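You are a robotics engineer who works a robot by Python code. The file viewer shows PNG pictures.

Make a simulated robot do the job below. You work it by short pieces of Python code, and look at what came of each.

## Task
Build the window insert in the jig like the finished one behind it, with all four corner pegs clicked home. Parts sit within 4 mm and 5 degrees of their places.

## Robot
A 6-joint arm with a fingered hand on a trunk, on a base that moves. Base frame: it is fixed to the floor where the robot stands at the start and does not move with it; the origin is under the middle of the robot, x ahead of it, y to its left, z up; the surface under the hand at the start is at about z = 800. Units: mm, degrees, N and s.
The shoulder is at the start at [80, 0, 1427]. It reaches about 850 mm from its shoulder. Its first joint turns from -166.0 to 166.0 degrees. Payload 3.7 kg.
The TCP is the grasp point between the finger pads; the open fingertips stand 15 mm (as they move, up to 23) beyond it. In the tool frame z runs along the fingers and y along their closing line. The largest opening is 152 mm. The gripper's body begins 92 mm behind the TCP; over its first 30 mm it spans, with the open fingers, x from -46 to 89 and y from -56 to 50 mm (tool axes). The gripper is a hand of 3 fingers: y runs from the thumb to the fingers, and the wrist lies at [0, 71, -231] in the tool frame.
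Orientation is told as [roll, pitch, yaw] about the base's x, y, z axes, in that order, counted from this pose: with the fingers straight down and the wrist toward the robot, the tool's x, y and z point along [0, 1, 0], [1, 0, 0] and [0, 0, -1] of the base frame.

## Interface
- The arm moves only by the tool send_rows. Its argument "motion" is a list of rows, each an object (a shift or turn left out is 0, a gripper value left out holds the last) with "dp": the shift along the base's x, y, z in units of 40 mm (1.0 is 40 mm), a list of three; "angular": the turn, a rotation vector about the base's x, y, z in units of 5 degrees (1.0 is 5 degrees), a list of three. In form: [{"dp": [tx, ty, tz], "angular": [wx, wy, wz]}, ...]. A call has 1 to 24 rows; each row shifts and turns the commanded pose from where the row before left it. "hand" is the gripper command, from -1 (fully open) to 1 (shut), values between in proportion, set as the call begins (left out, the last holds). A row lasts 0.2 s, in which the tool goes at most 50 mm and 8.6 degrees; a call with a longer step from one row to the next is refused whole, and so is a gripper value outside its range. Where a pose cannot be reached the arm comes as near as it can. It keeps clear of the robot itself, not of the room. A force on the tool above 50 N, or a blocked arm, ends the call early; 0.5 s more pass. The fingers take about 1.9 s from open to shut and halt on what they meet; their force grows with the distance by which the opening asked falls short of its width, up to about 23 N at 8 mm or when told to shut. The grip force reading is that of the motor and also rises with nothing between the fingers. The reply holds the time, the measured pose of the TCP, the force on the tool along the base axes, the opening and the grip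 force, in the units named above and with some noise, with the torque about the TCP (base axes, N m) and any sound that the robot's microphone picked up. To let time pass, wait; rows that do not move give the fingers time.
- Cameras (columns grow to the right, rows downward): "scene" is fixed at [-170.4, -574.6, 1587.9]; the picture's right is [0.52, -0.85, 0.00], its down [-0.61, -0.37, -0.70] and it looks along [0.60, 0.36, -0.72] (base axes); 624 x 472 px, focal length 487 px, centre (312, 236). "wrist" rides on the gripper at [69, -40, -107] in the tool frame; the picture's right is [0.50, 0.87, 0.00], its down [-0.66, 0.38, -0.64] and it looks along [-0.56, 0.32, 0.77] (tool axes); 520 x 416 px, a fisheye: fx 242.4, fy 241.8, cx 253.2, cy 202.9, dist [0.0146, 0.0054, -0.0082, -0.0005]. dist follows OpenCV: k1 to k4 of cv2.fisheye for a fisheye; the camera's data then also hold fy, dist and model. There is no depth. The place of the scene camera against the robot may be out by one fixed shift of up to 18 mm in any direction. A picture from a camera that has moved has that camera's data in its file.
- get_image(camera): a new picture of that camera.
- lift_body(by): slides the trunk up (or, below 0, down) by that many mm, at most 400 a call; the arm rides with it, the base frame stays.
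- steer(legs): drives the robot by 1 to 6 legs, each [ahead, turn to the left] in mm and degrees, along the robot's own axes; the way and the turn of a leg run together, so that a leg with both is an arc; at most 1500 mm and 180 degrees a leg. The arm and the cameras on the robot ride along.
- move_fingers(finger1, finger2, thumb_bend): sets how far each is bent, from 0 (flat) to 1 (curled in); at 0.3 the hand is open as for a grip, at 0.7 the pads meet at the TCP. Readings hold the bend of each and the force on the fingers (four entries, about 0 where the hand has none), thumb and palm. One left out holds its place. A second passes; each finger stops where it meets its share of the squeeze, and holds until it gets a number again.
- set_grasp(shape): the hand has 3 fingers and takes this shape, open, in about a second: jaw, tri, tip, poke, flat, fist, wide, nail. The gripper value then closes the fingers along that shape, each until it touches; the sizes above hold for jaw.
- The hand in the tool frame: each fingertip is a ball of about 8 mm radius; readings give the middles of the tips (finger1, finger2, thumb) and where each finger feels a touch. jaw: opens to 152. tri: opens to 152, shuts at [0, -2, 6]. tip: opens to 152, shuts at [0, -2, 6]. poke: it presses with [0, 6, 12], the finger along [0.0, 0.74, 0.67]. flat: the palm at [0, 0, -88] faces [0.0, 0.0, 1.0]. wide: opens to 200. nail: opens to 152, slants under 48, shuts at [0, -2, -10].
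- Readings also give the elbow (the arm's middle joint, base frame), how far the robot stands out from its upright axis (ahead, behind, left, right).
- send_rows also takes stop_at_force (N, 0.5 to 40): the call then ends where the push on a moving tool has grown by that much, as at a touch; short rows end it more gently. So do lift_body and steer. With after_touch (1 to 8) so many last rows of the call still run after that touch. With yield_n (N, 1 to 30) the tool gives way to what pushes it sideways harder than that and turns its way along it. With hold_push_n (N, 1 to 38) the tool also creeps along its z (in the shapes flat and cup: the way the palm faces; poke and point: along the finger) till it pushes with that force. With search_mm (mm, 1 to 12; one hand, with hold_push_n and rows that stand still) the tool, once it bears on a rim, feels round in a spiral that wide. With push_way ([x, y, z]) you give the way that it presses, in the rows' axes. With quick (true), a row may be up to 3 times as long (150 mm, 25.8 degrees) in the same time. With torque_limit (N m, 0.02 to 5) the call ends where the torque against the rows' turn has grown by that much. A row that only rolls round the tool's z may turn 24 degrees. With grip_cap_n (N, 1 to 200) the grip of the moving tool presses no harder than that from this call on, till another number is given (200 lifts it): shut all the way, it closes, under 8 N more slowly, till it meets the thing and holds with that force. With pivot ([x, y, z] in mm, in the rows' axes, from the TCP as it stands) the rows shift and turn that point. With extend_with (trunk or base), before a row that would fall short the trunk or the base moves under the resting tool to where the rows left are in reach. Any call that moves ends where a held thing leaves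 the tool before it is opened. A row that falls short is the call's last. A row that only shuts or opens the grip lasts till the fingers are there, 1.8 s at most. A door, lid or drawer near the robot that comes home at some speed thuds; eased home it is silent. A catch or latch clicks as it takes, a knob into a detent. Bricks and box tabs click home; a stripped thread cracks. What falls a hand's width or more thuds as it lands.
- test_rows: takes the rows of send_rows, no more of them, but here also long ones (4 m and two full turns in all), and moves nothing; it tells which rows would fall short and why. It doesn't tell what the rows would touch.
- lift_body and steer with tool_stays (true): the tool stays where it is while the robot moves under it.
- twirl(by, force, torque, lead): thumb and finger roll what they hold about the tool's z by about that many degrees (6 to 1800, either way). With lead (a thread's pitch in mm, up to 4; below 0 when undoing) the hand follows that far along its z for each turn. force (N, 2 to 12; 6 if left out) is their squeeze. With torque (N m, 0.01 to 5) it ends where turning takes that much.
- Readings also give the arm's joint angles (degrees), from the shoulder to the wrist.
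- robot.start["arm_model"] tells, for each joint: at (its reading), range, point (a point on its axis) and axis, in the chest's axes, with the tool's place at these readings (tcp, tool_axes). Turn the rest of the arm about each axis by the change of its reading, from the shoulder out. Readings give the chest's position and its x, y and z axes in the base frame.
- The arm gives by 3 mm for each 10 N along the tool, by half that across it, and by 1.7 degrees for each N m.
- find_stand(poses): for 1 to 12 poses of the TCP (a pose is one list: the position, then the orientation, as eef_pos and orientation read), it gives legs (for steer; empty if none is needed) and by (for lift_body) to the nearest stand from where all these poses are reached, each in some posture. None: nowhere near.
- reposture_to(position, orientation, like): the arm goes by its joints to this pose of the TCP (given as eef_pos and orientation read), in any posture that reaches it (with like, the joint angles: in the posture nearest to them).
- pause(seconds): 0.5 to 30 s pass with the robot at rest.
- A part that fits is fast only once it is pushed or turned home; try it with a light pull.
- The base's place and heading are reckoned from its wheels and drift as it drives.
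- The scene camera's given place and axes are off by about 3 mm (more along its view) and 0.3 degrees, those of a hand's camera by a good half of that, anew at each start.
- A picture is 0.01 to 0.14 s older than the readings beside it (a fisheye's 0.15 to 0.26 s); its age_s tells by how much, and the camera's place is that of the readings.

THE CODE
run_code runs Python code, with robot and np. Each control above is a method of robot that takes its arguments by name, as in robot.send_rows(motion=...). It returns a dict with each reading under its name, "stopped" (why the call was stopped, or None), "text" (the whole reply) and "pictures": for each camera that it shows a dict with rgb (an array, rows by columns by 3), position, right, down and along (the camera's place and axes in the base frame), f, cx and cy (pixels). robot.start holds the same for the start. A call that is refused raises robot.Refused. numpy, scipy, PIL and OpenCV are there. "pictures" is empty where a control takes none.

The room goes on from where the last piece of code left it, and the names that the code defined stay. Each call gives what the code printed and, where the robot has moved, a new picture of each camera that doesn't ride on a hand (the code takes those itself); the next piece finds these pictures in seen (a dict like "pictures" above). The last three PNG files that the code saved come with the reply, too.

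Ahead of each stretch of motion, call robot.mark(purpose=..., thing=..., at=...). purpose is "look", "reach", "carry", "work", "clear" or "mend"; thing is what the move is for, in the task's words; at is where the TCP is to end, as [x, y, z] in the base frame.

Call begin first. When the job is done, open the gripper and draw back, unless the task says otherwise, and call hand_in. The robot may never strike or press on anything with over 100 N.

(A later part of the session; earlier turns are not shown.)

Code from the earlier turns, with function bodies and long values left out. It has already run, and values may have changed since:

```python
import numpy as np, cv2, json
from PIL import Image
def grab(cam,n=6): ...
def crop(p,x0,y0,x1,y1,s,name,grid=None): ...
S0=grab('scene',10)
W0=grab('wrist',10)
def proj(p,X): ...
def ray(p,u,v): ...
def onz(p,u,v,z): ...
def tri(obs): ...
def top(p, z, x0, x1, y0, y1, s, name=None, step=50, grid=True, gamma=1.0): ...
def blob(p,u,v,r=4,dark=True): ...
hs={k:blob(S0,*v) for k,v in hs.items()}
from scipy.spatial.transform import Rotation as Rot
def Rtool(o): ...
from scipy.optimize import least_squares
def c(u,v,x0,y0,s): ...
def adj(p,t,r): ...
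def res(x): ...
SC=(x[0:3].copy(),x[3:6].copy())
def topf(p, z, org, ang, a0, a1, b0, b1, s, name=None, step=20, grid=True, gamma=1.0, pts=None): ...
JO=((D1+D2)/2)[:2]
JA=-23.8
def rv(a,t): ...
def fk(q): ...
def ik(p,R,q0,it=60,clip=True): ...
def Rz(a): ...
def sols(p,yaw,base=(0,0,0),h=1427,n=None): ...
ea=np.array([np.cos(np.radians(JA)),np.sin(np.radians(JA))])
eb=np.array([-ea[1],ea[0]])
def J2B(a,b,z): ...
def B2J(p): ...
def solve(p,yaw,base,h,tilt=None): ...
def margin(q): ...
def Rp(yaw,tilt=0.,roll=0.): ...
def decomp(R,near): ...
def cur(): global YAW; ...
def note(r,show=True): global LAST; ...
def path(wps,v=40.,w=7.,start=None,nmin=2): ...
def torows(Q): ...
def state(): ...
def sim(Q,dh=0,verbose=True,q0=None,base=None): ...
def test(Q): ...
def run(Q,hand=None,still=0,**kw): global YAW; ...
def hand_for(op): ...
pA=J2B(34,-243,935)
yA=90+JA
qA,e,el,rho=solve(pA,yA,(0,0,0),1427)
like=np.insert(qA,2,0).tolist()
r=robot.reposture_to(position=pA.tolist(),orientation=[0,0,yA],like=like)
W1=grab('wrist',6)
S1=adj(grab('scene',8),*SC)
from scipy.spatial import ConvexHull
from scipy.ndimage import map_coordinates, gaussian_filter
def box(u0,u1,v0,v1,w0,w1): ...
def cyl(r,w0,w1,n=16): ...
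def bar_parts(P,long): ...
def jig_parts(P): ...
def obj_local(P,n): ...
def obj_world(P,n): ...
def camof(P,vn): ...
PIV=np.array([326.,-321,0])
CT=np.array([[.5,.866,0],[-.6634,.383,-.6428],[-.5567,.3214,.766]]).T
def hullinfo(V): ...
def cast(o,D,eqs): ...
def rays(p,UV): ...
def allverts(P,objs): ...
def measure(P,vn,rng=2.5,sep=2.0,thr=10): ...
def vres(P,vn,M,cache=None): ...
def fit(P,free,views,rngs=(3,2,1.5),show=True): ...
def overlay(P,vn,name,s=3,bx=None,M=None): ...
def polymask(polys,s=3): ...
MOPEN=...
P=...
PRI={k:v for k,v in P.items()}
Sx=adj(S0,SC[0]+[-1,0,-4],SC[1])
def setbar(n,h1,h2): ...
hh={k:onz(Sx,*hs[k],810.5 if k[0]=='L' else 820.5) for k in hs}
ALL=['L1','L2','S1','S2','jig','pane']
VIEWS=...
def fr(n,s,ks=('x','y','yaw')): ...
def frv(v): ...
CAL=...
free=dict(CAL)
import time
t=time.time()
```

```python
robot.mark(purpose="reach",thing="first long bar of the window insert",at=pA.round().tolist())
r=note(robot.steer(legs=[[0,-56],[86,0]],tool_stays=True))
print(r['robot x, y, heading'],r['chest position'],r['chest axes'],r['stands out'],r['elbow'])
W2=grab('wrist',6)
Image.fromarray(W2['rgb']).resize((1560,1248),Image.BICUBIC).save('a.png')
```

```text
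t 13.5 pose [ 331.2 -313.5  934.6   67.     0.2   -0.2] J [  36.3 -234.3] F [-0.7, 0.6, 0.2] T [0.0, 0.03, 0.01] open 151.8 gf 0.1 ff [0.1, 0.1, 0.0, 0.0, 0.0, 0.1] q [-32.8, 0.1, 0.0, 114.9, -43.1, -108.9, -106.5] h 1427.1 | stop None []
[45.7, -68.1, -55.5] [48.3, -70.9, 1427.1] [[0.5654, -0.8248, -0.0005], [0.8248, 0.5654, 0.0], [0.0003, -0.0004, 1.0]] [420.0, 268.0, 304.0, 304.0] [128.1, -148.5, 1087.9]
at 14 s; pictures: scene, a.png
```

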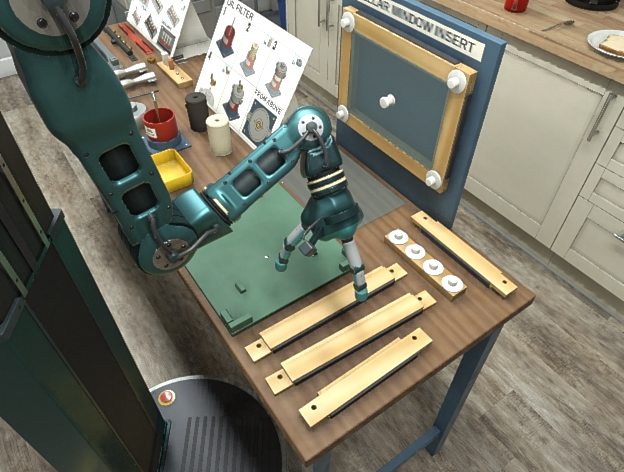

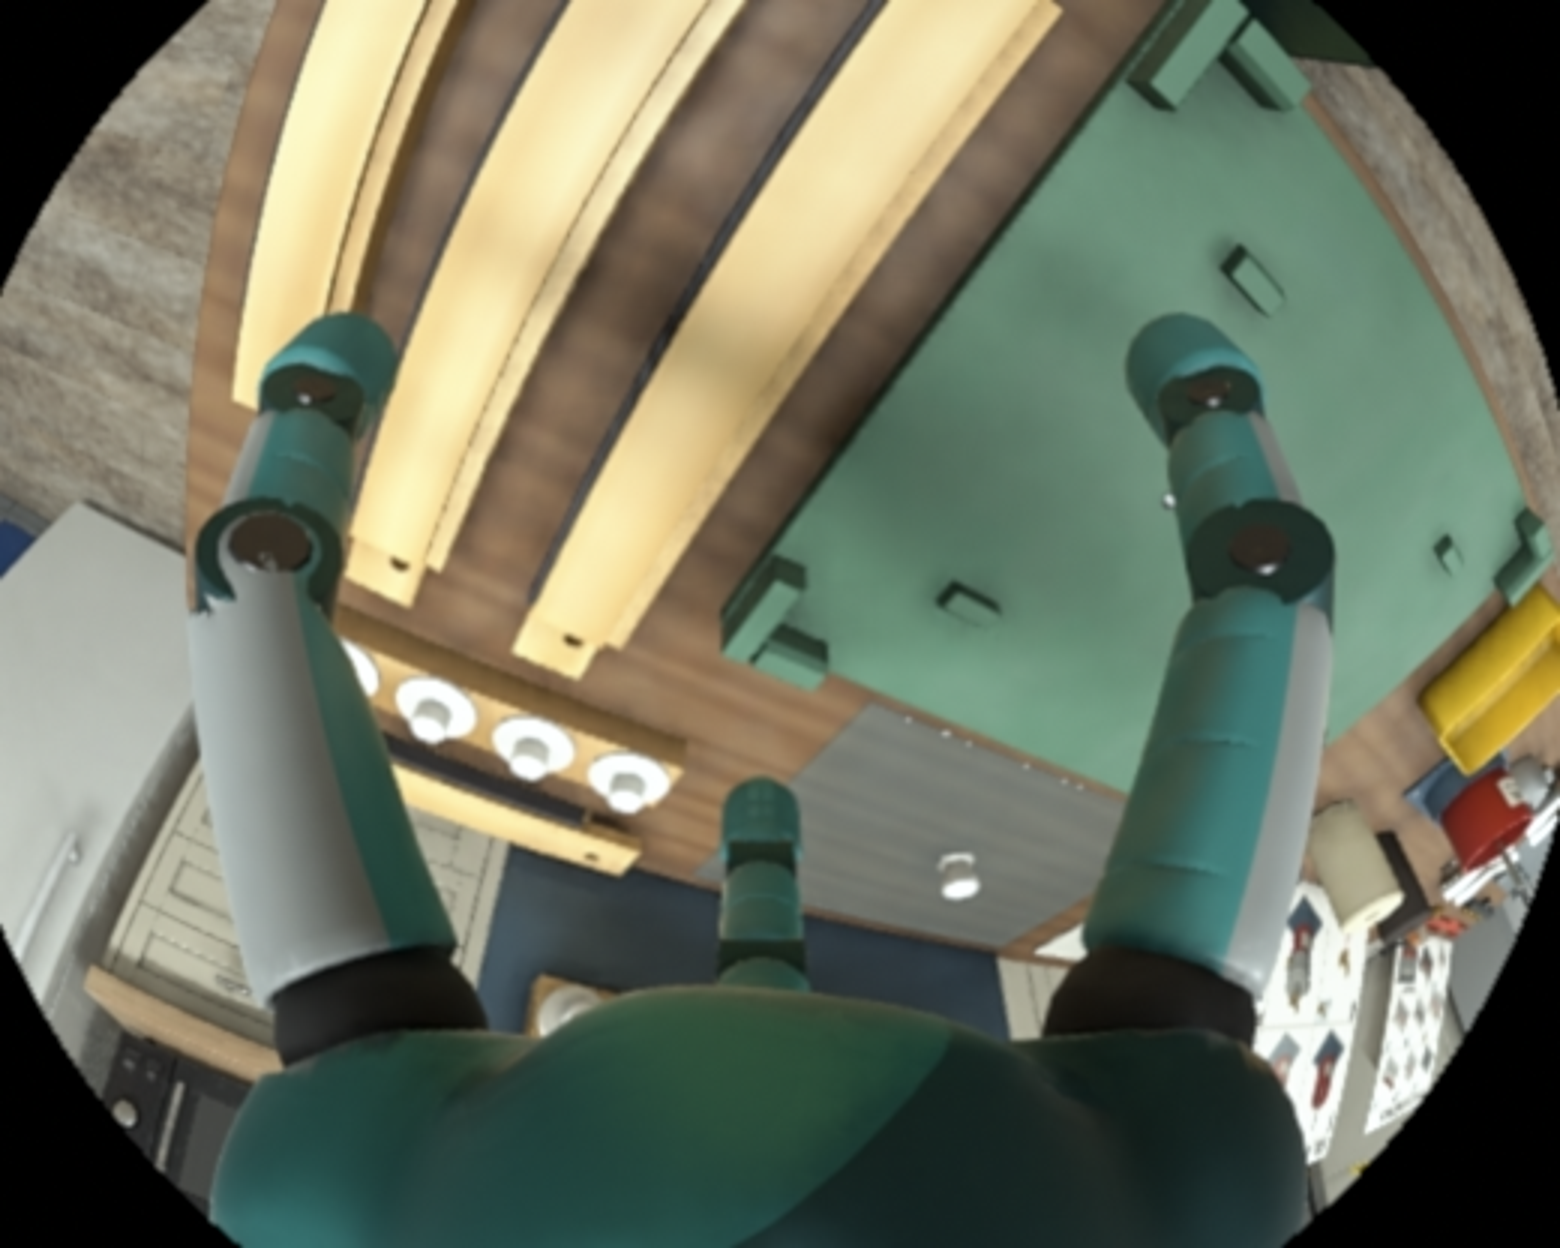

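```python
def camof(P,vn):
    V=VIEWS[vn]; p=V['pic']; q=dict(p)
    g=lambda s,ks:np.array([P.get(s+k,0.) for k in ks])
    C=np.array([p['right'],p['down'],p['along']]).T
    if V['cam']=='scene':
        C=Rot.from_rotvec(g('sc.',('rx','ry','rz')),degrees=True).as_matrix()@C; pos=p['position']+g('sc.',('x','y','z'))
    else:
        Rt=C@CT.T
        C=Rot.from_rotvec(Rt@g('he.',('rx','ry','rz'))+g(vn+'.',('rx','ry','rz')),degrees=True).as_matrix()@C
        pos=p['position']+Rt@g('he.',('x','y','z'))+g(vn+'.',('x','y','z'))
    if V.get('stand'):
        s='st%d.'%V['stand']; D=Rz(P[s+'yaw']); pos=D@(pos-PIV)+PIV+[P[s+'x'],P[s+'y'],0]; C=D@C
    q['position']=pos; q['right'],q['down'],q['along']=C.T
    return q
print(robot.get_image(camera='scene')['pictures']['scene']['position'])
P.update({'st1.x':4.6,'st1.y':6.9,'st1.yaw':.9})
for v in VIEWS: VIEWS[v]['stand']=1
P['qa']=99.3; P['pane.x']-=2.5*ea[0]; P['pane.y']-=2.5*ea[1]
for k in 'HL HS T Tl vo vi shL shS en leL leS lw dp seL seS sw s0 s1 tp pa pb bh ch cw A B bt a0 b0 ia0 ia1 ib0 ib1 ih qa qb qt'.split(): PRI[k]=P[k]
PRI['zt']=800.5
for n in ALL+['hold']:
    X=Rz(.9)@(np.array([P[n+'.x'],P[n+'.y'],0])-PIV)+PIV+[4.6,6.9,0]; P[n+'.x'],P[n+'.y']=X[:2]; P[n+'.yaw']+=.9
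VIEWS['W2']=dict(pic=W2,cam='wrist',objs=ALL,mask=MOPEN)
free.update(frv('W2')); free.update(fr('st1',6))
Ms=fit(P,free,['S0','W0','W1','W2'],rngs=(2,1.5))
def setJ():
    global JO,JA,ea,eb
    JO=np.array([P['jig.x'],P['jig.y']]); JA=P['jig.yaw']; ea=np.array([np.cos(np.radians(JA)),np.sin(np.radians(JA))]); eb=np.array([-ea[1],ea[0]])
setJ()
for n in ALL: print(n,B2J([P[n+'.x'],P[n+'.y']]).round(1),round(P[n+'.yaw']-JA,2))
```

```text
[-170.5 -574.5 1587.9]
{'S0': (697, 8, 0.04), 'W0': (528, 5, 0.06), 'W1': (664, 0, 0.09), 'W2': (671, 0, 0.08)}
sc.x=-1.93(2.14), sc.y=-7.21(2.08), sc.z=-14.19(2.64), sc.rx=-0.30(0.10), sc.ry=-0.04(0.10), sc.rz=-0.15(0.13), he.x=1.38(0.84), he.y=-0.87(0.77), he.z=-0.28(1.25), he.rx=-0.08(0.07), he.ry=-0.02(0.08), he.rz=-0.00(0.12), zt=799.96(1.52), L1.x=328.79(0.93), L1.y=-318.30(0.87), L1.yaw=-23.67(0.16), L2.x=296.48(0.97), L2.y=-390.13(0.86), L2.yaw=-25.76(0.17), S1.x=239.80(1.10), S1.y=-444.54(0.93), S1.yaw=-22.16(0.18), S2.x=601.57(1.15), S2.y=-483.29(1.18), S2.yaw=-113.01(0.21), jig.x=392.02(1.11), jig.y=-78.83(1.26), jig.yaw=-22.96(0.16), pane.x=652.18(1.35), pane.y=-145.54(1.38), pane.yaw=-23.07(0.26), W0.x=0.02(0.39), W0.y=0.11(0.39), W0.z=-0.28(0.36), W0.rx=0.07(0.08), W0.ry=0.02(0.08), W0.rz=0.05(0.08), W1.x=-0.01(0.39), W1.y=-0.10(0.39), W1.z=0.28(0.29), W1.rx=0.14(0.07), W1.ry=-0.18(0.07), W1.rz=-0.05(0.08), HL=156.62(0.51), HS=111.80(0.39), T=19.16(0.48), Tl=9.35(0.45), vo=23.02(0.27), vi=11.31(0.31), shL=11.50(2.00), shS=11.50(2.00), en=23.30(0.41), leL=11.57(0.91), leS=19.50(2.00), lw=7.92(0.29), dp=3.47(0.29), seL=13.00(2.00), seS=13.00(2.00), sw=3.72(0.32), s0=3.83(0.69), s1=15.15(0.82), tp=9.99(0.34), pa=150.09(0.47), pb=195.46(0.63), bh=18.81(0.39), ch=5.42(0.63), cw=2.16(0.37), A=136.11(0.48), B=180.79(0.68), bt=13.54(0.35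), a0=105.71(0.49), b0=150.34(0.80), ia0=80.65(0.54), ia1=91.00(2.00), ib0=100.85(1.43), ib1=123.97(0.70), ih=8.13(0.82), qa=99.58(0.55), qb=144.85(0.71), qt=0.90(1.06), W2.x=-0.05(0.39), W2.y=0.02(0.39), W2.z=0.03(0.29), W2.rx=-0.12(0.07), W2.ry=0.07(0.07), W2.rz=0.01(0.10), st1.x=5.79(0.73), st1.y=6.05(0.64), st1.yaw=0.83(0.13)
L1 [  35.2 -245.2] -0.7
L2 [  33.5 -323.9] -2.8
S1 [   2.5 -396.1] 0.8
S2 [ 350.7 -290.7] -90.05
jig [0. 0.] 0.0
pane [265.6  40.1] -0.11
at 14 s; pictures: none, as the robot has not moved
```

```python
def onbar(n,u,v,z):
    y=np.radians(P[n+'.yaw']); return np.array([P[n+'.x']+u*np.cos(y)-v*np.sin(y),P[n+'.y']+u*np.sin(y)+v*np.cos(y),z])
g=onbar('L1',0,6.6,824.5); gy=P['L1.yaw']+90
robot.mark(purpose="reach",thing="first long bar of the window insert",at=g.round().tolist())
Q=path([np.r_[g[:2],858,gy]],v=22); r=run(Q,hand=hand_for(82)); print(Q[-1].round(1),r['fingertips'],r['bend'])
W3=grab('wrist',6)
Image.fromarray(W3['rgb']).resize((1560,1248),Image.BICUBIC).save('a.png')
```

```text
t 15.2 pose [ 331.5 -311.7  857.    66.5    0.2    0.1] J [  35.1 -238. ] F [-0.1, 0.5, 0.4] T [0.02, 0.01, 0.02] open 81.4 gf 0.2 ff [0.1, 0.1, 0.0, 0.0, 0.0, 0.0] q [-33.1, -1.7, 0.0, 99.9, -40.5, -97.0, -94.6] h 1427.8 | stop None ["joints allow a turn about the tool's z of: [30.0, -70.0]"]
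[ 331.4 -312.3  858.    66.3    0.     0. ] [[38.7, 21.6, 6.6], [-38.6, 22.1, 6.0], [0.3, -53.2, 6.0]] [0.51, 0.51, 0.46]
at 15 s; pictures: scene, a.png
```

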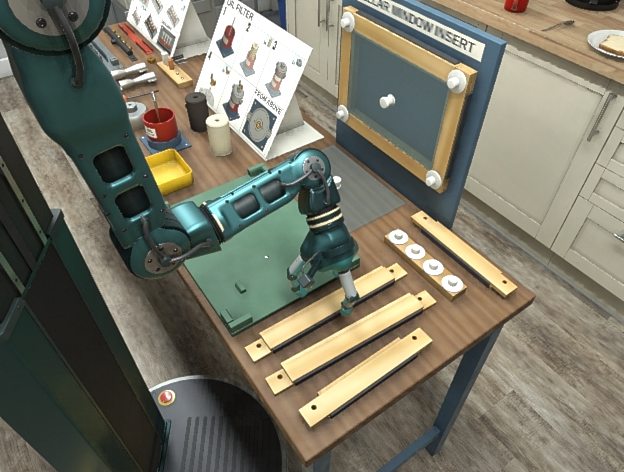

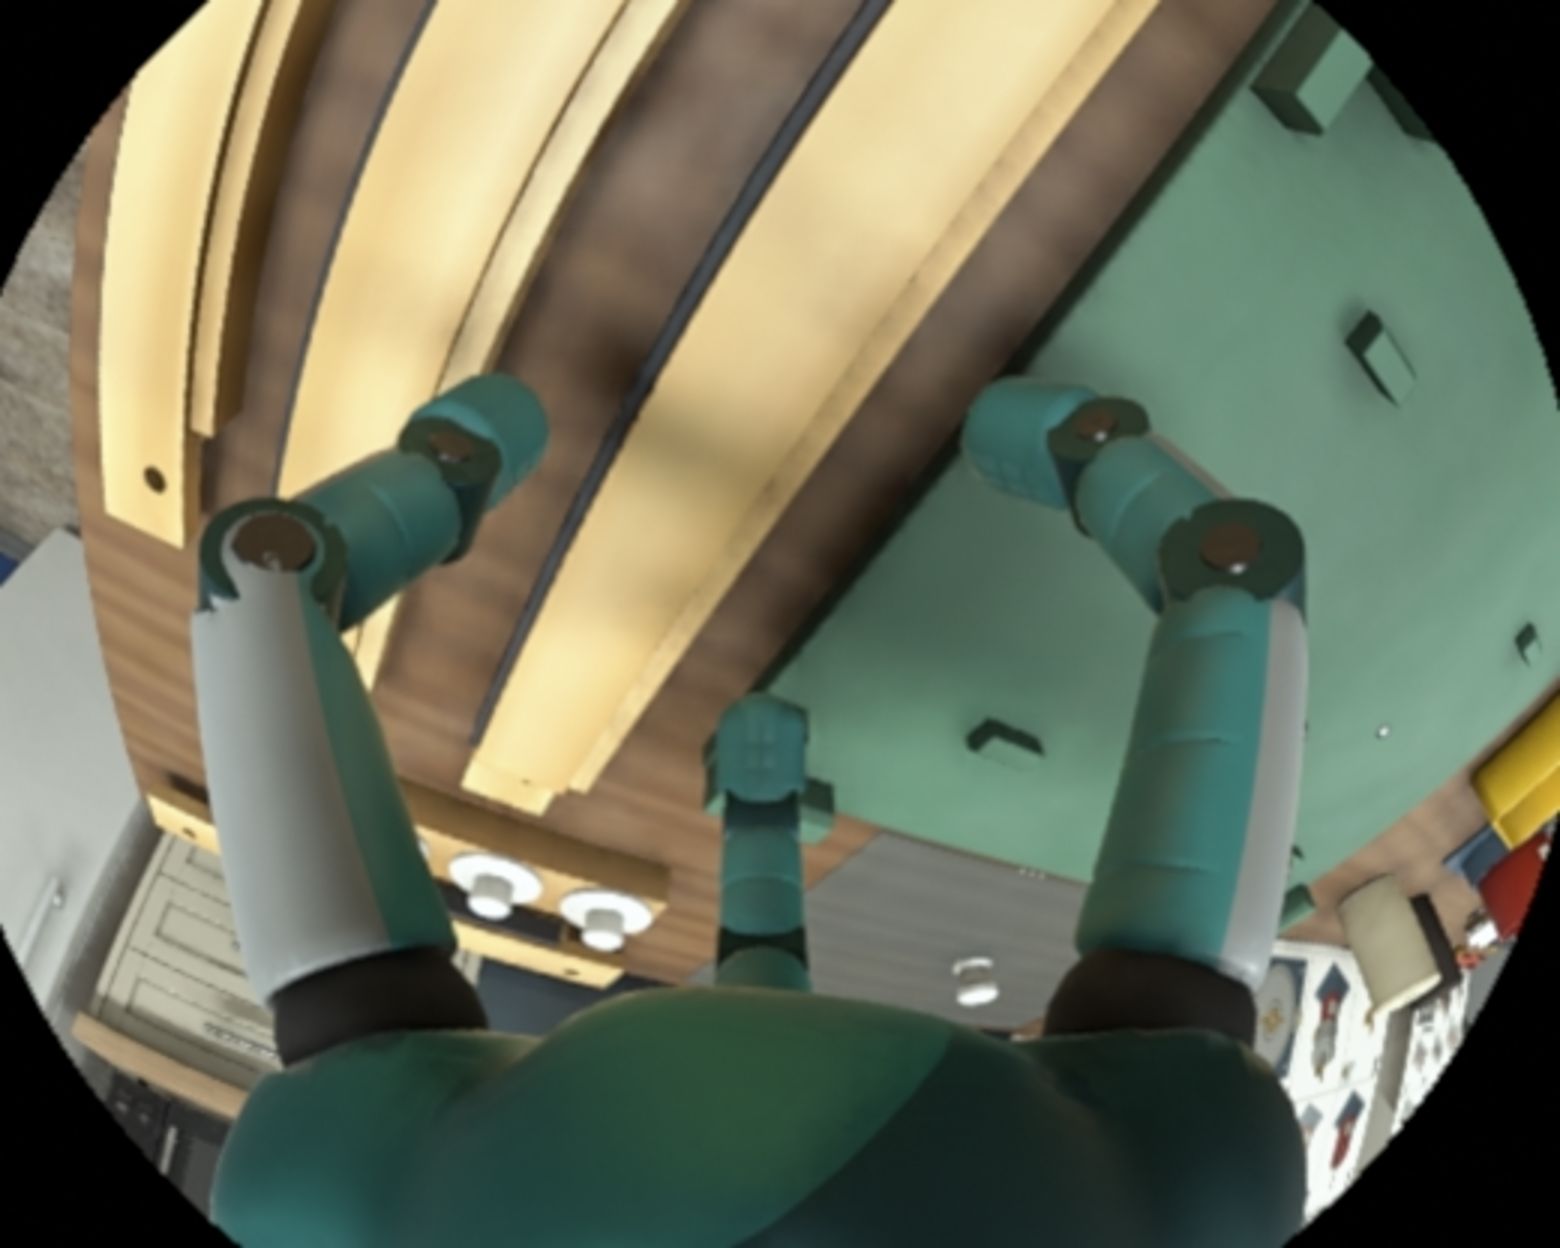

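```python
CP=np.array([69,-40,-107.])
WT=dict(W3); WT['position']=CP; WT['right'],WT['down'],WT['along']=CT.T
def onx(u,v,x): d=ray(WT,u/3-.5,v/3-.5); return CP+d*(x-CP[0])/d[0]
for nm,uv in dict(dist=(452,447),mid=(273,543),dist_open=(308,388),mid_open=(270,543)).items(): print(nm,onx(*uv,9).round(1))
# side view of the thumb plane
ys=np.arange(-115,-25,.1); zs=np.arange(-70,25,.1); Y,Z=np.meshgrid(ys,zs)
ims=[]
for x in (0,9):
    uv=proj(WT,np.stack([np.full_like(Y,x),Y,Z],-1)).astype(np.float32); im=cv2.remap(W3['rgb'],uv[...,0],uv[...,1],cv2.INTER_CUBIC)
    for y in range(-110,-25,10): cv2.line(im,((y+115)*10,0),((y+115)*10,950),(255,255,0),1); cv2.putText(im,str(y),((y+115)*10,15),0,.5,(255,0,0))
    for z in range(-60,25,10): cv2.line(im,(0,(z+70)*10),(900,(z+70)*10),(255,255,0),1); cv2.putText(im,str(z),(0,(z+70)*10),0,.5,(255,0,0))
    cv2.circle(im,(int((115-53.2)*10),760),80,(255,0,0),1); ims.append(im)
Image.fromarray(np.hstack(ims)).save('a.png')
S3=grab('scene',6); crop(S3,270,220,390,340,10,'b.png')
print(robot.get_image(camera='wrist').keys())
```

```text
dist [  9.  -56.3 -18.5]
mid [  9.  -67.6 -49.9]
dist_open [  9.  -80.1 -19.5]
mid_open [  9.  -67.9 -50.1]
dict_keys(['stopped', 'text', 'taken', 'pictures'])
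at 15 s; pictures: a.png, b.png
```

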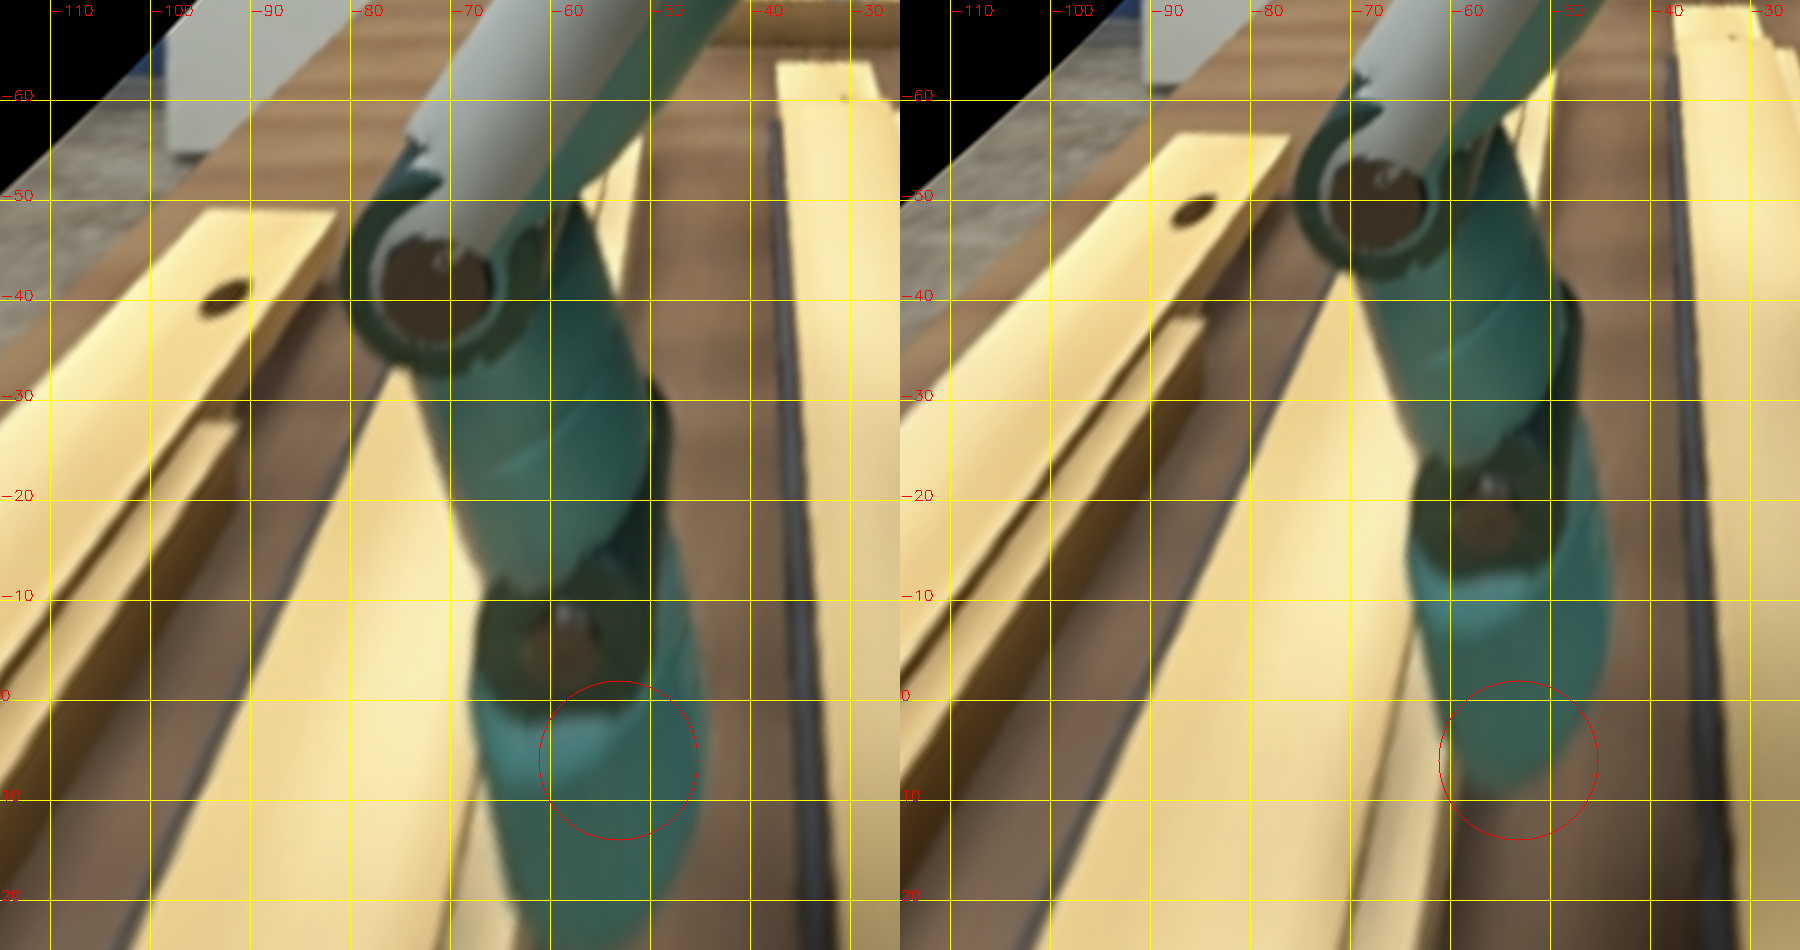

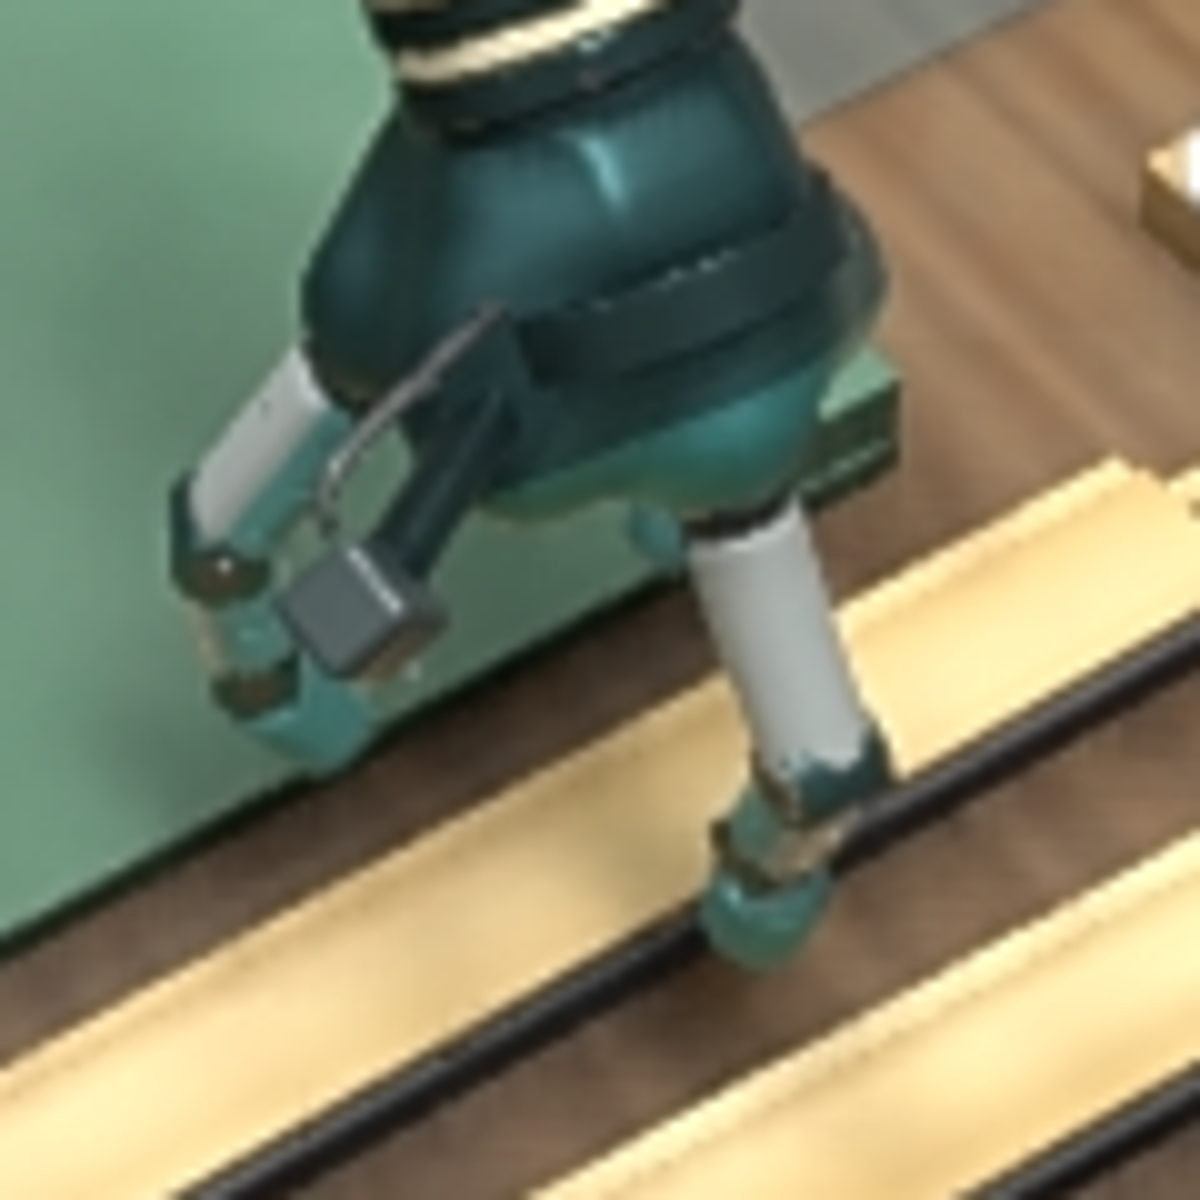

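```python
PALM=[(270,1000),(490,1030),(620,990),(720,985),(810,990),(1040,1030),(1260,1040),(1330,1248),(200,1248)]
MBAR=polymask([PALM,[(490,370),(545,400),(590,420),(585,480),(520,530),(480,570),(370,640),(490,1030),(270,1000),(185,640),(195,530),(260,495),(395,440),(415,400)],
 [(715,990),(712,690),(760,665),(812,690),(812,990)],[(1000,372),(1140,400),(1235,495),(1310,530),(1310,660),(1260,1040),(1040,1030),(1080,920),(1160,620),(1070,530),(930,490),(920,420)]])
VIEWS['W3']=dict(pic=W3,cam='wrist',objs=ALL,mask=MBAR); free.update(frv('W3'))
Ms=fit(P,free,['S0','W0','W1','W2','W3'],rngs=(2,1.5)); setJ()
g=onbar('L1',0,9.0,817); gy=P['L1.yaw']+90; print(g,gy)
```

```text
{'S0': (701, 8, 0.04), 'W0': (528, 5, 0.05), 'W1': (649, 0, 0.11), 'W2': (660, 0, 0.06), 'W3': (777, 1, 0.08)}
sc.x=-4.18(1.94), sc.y=-8.14(2.03), sc.z=-12.08(2.49), sc.rx=-0.29(0.10), sc.ry=-0.01(0.09), sc.rz=-0.16(0.13), he.x=1.84(0.80), he.y=-0.78(0.76), he.z=-0.34(1.25), he.rx=-0.05(0.06), he.ry=-0.01(0.07), he.rz=0.01(0.12), zt=798.41(1.41), L1.x=329.05(0.83), L1.y=-318.11(0.80), L1.yaw=-23.71(0.14), L2.x=296.56(0.84), L2.y=-390.32(0.80), L2.yaw=-25.79(0.15), S1.x=239.69(0.88), S1.y=-444.91(0.85), S1.yaw=-22.23(0.15), S2.x=602.88(0.97), S2.y=-484.04(1.07), S2.yaw=-113.03(0.19), jig.x=392.61(1.03), jig.y=-77.74(1.14), jig.yaw=-23.00(0.14), pane.x=653.75(1.26), pane.y=-144.87(1.25), pane.yaw=-23.10(0.25), W0.x=0.08(0.39), W0.y=0.13(0.39), W0.z=-0.28(0.36), W0.rx=0.07(0.08), W0.ry=-0.01(0.08), W0.rz=0.05(0.08), W1.x=-0.07(0.39), W1.y=-0.12(0.39), W1.z=-0.11(0.26), W1.rx=0.17(0.06), W1.ry=-0.14(0.07), W1.rz=-0.05(0.08), HL=157.26(0.46), HS=112.30(0.34), T=19.20(0.32), Tl=9.41(0.31), vo=23.04(0.22), vi=11.21(0.20), shL=11.50(2.00), shS=11.78(1.27), en=23.36(0.34), leL=11.65(0.88), leS=20.47(1.01), lw=8.05(0.13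), dp=3.46(0.18), seL=13.00(2.00), seS=13.00(2.00), sw=3.85(0.21), s0=3.86(0.53), s1=15.23(0.52), tp=10.25(0.24), pa=150.67(0.42), pb=196.23(0.57), bh=18.75(0.36), ch=5.26(0.60), cw=2.24(0.36), A=136.63(0.43), B=181.39(0.62), bt=13.68(0.33), a0=106.05(0.40), b0=150.85(0.69), ia0=80.75(0.35), ia1=92.49(0.82), ib0=100.77(1.13), ib1=124.56(0.57), ih=8.47(0.49), qa=99.96(0.53), qb=145.39(0.68), qt=1.03(1.06), W2.x=0.14(0.34), W2.y=0.00(0.31), W2.z=-0.42(0.26), W2.rx=-0.10(0.06), W2.ry=0.06(0.07), W2.rz=-0.02(0.07), st1.x=6.41(0.64), st1.y=5.95(0.56), st1.yaw=0.82(0.11), W3.x=-0.17(0.34), W3.y=-0.01(0.31), W3.z=0.84(0.29), W3.rx=-0.09(0.06), W3.ry=0.01(0.06), W3.rz=0.02(0.07)
[ 332.66614086 -309.8663398   817.        ] 66.29124910302139
at 15 s; pictures: none, as the robot has not moved
```

```python
g[2]=816
Q=path([np.r_[g[:2],835,gy],np.r_[g,gy]],v=8); r=run(Q,stop_at_force=4)
if r['stopped'] is None:
    r=note(robot.send_rows(motion=[{'dp':[0,0,0]}],hand=hand_for(52))); print(r['fingertips'],r['bend'])
W4=grab('wrist',6)
Image.fromarray(W4['rgb']).resize((1560,1248),Image.BICUBIC).save('a.png')
```

```text
t 17.5 pose [ 332.8 -310.1  815.6   66.    -0.1    0. ] J [  35.8 -237.3] F [-0.6, 0.2, -0.6] T [-0.02, 0.0, -0.01] open 81.5 gf 0.0 ff [0.1, 0.1, 0.0, 0.0, 0.0, 0.0] q [-33.2, -1.2, 0.0, 90.4, -39.9, -90.4, -88.3] h 1427.8 | stop None ["joints allow a turn about the tool's z of: [40.0, -70.0]"]
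t 18.8 pose [ 333.  -310.1  815.8   66.     0.    -0.1] J [  35.9 -237.2] F [1.0, 0.0, 0.6] T [-0.03, 0.0, 0.0] open 58.2 gf 21.6 ff [16.0, 15.8, 0.1, 0.0, 31.6, 0.0] q [-33.3, -1.2, 0.0, 90.5, -39.9, -90.4, -88.3] h 1427.8 | stop None ['mean force: [0.1, 0.19, 0.19]', 'touch: [[20.3, 6.3, 6.7], [-19.4, 5.4, 5.9], [-0.4, -40.0, 5.9]]', "joints allow a turn about the tool's z of: [40.0, -70.0]"]
[[21.0, 12.3, 1.7], [-19.7, 11.9, 2.0], [0.4, -44.9, 5.1]] [0.64, 0.63, 0.51]
at 19 s; pictures: scene, a.png
```

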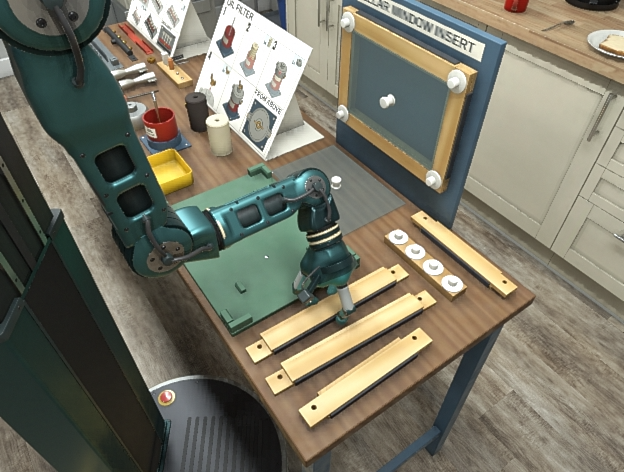

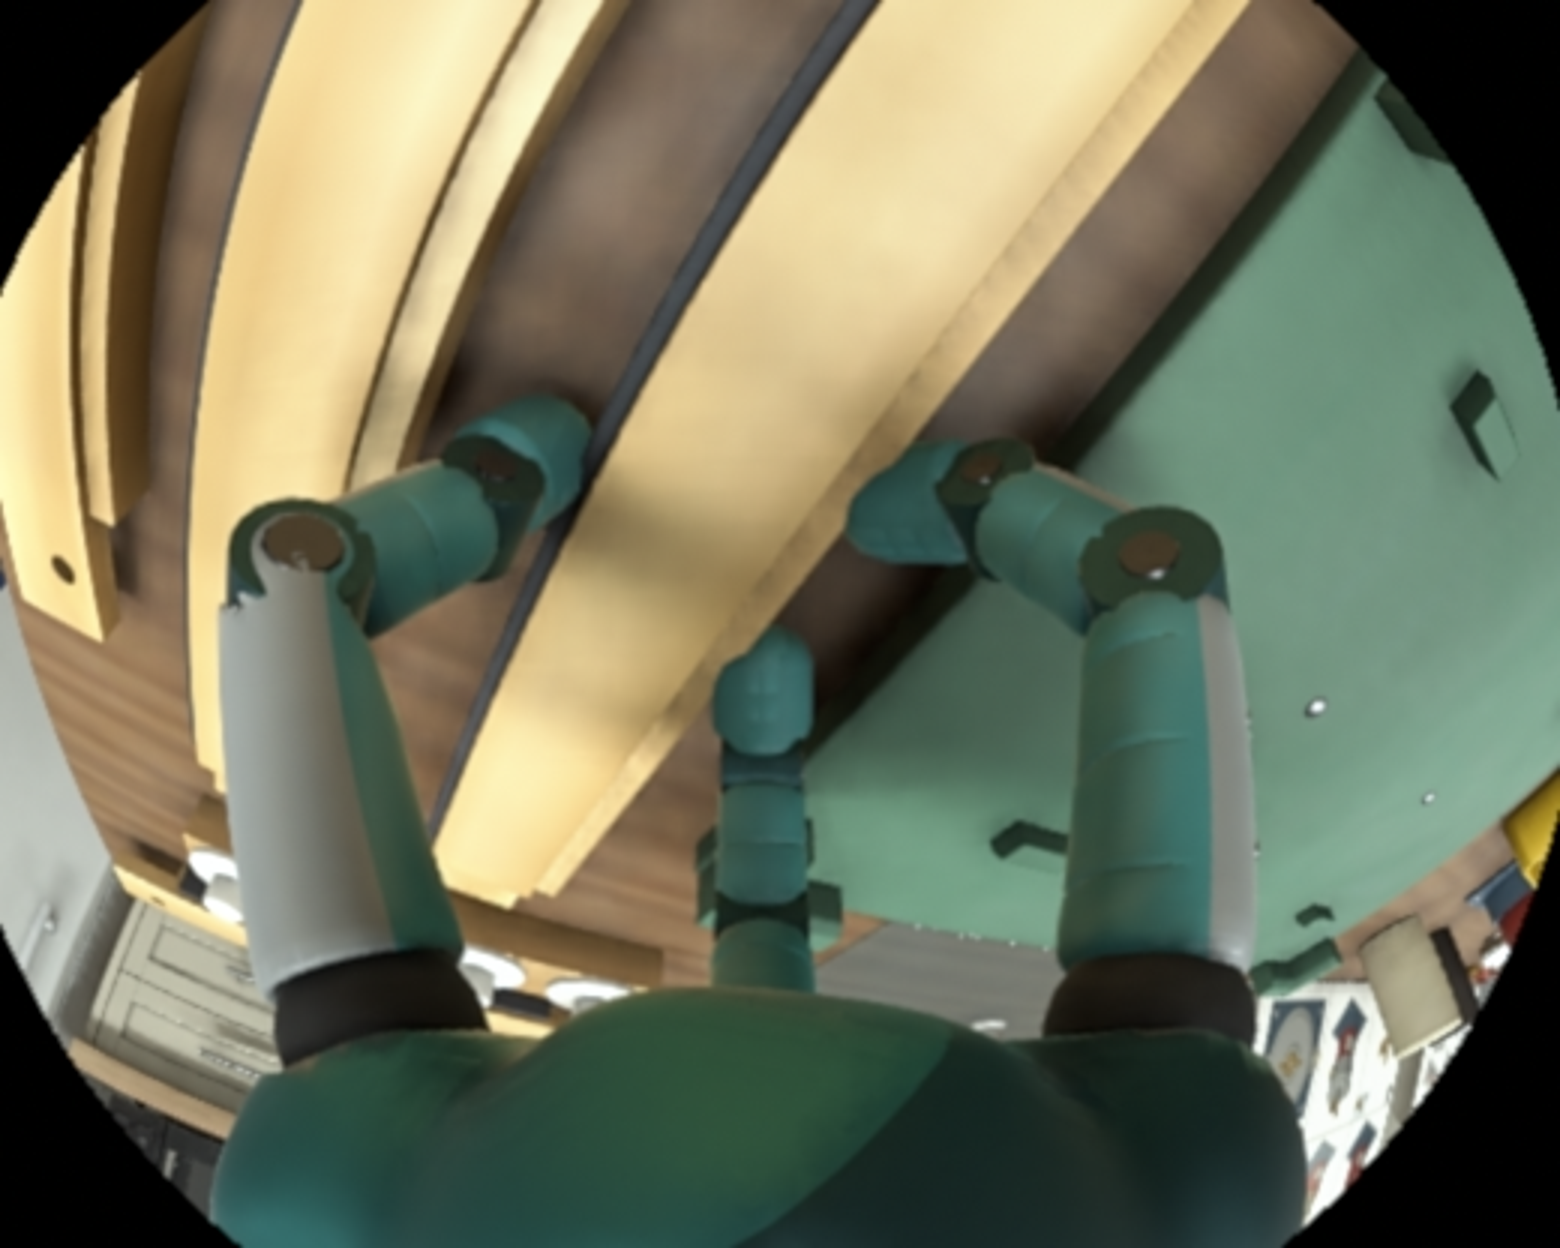

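```python
robot.mark(purpose="carry",thing="first long bar of the window insert",at=J2B(99,0,826).round().tolist())
r=note(robot.lift_body(by=50)); print(r['fingertips'],r['bend'],r['trunk travel left (down, up)'])
W5=grab('wrist',6); S5=grab('scene',6)
Image.fromarray(W5['rgb']).resize((1560,1248),Image.BICUBIC).save('a.png')
crop(S5,230,200,460,400,6,'b.png')
```

```text
t 19.9 pose [ 333.1 -312.3  867.4   66.    -0.1    0. ] J [  36.9 -239.2] F [-0.2, 0.3, -2.0] T [0.0, 0.0, 0.0] open 57.7 gf 17.4 ff [11.5, 11.4, 0.1, 0.1, 23.0, 0.0] q [-33.1, -1.2, 0.0, 90.7, -39.9, -90.4, -88.6] h 1477.1 | stop None ['touch: [[20.2, 5.2, 6.3], [-19.6, 6.2, 6.7], [0.2, -40.5, 7.6]]']
[[21.0, 12.3, 1.7], [-19.7, 11.9, 2.0], [0.0, -45.3, 6.3]] [0.63, 0.63, 0.51] [-838.0, 2.0]
at 20 s; pictures: scene, a.png, b.png
```

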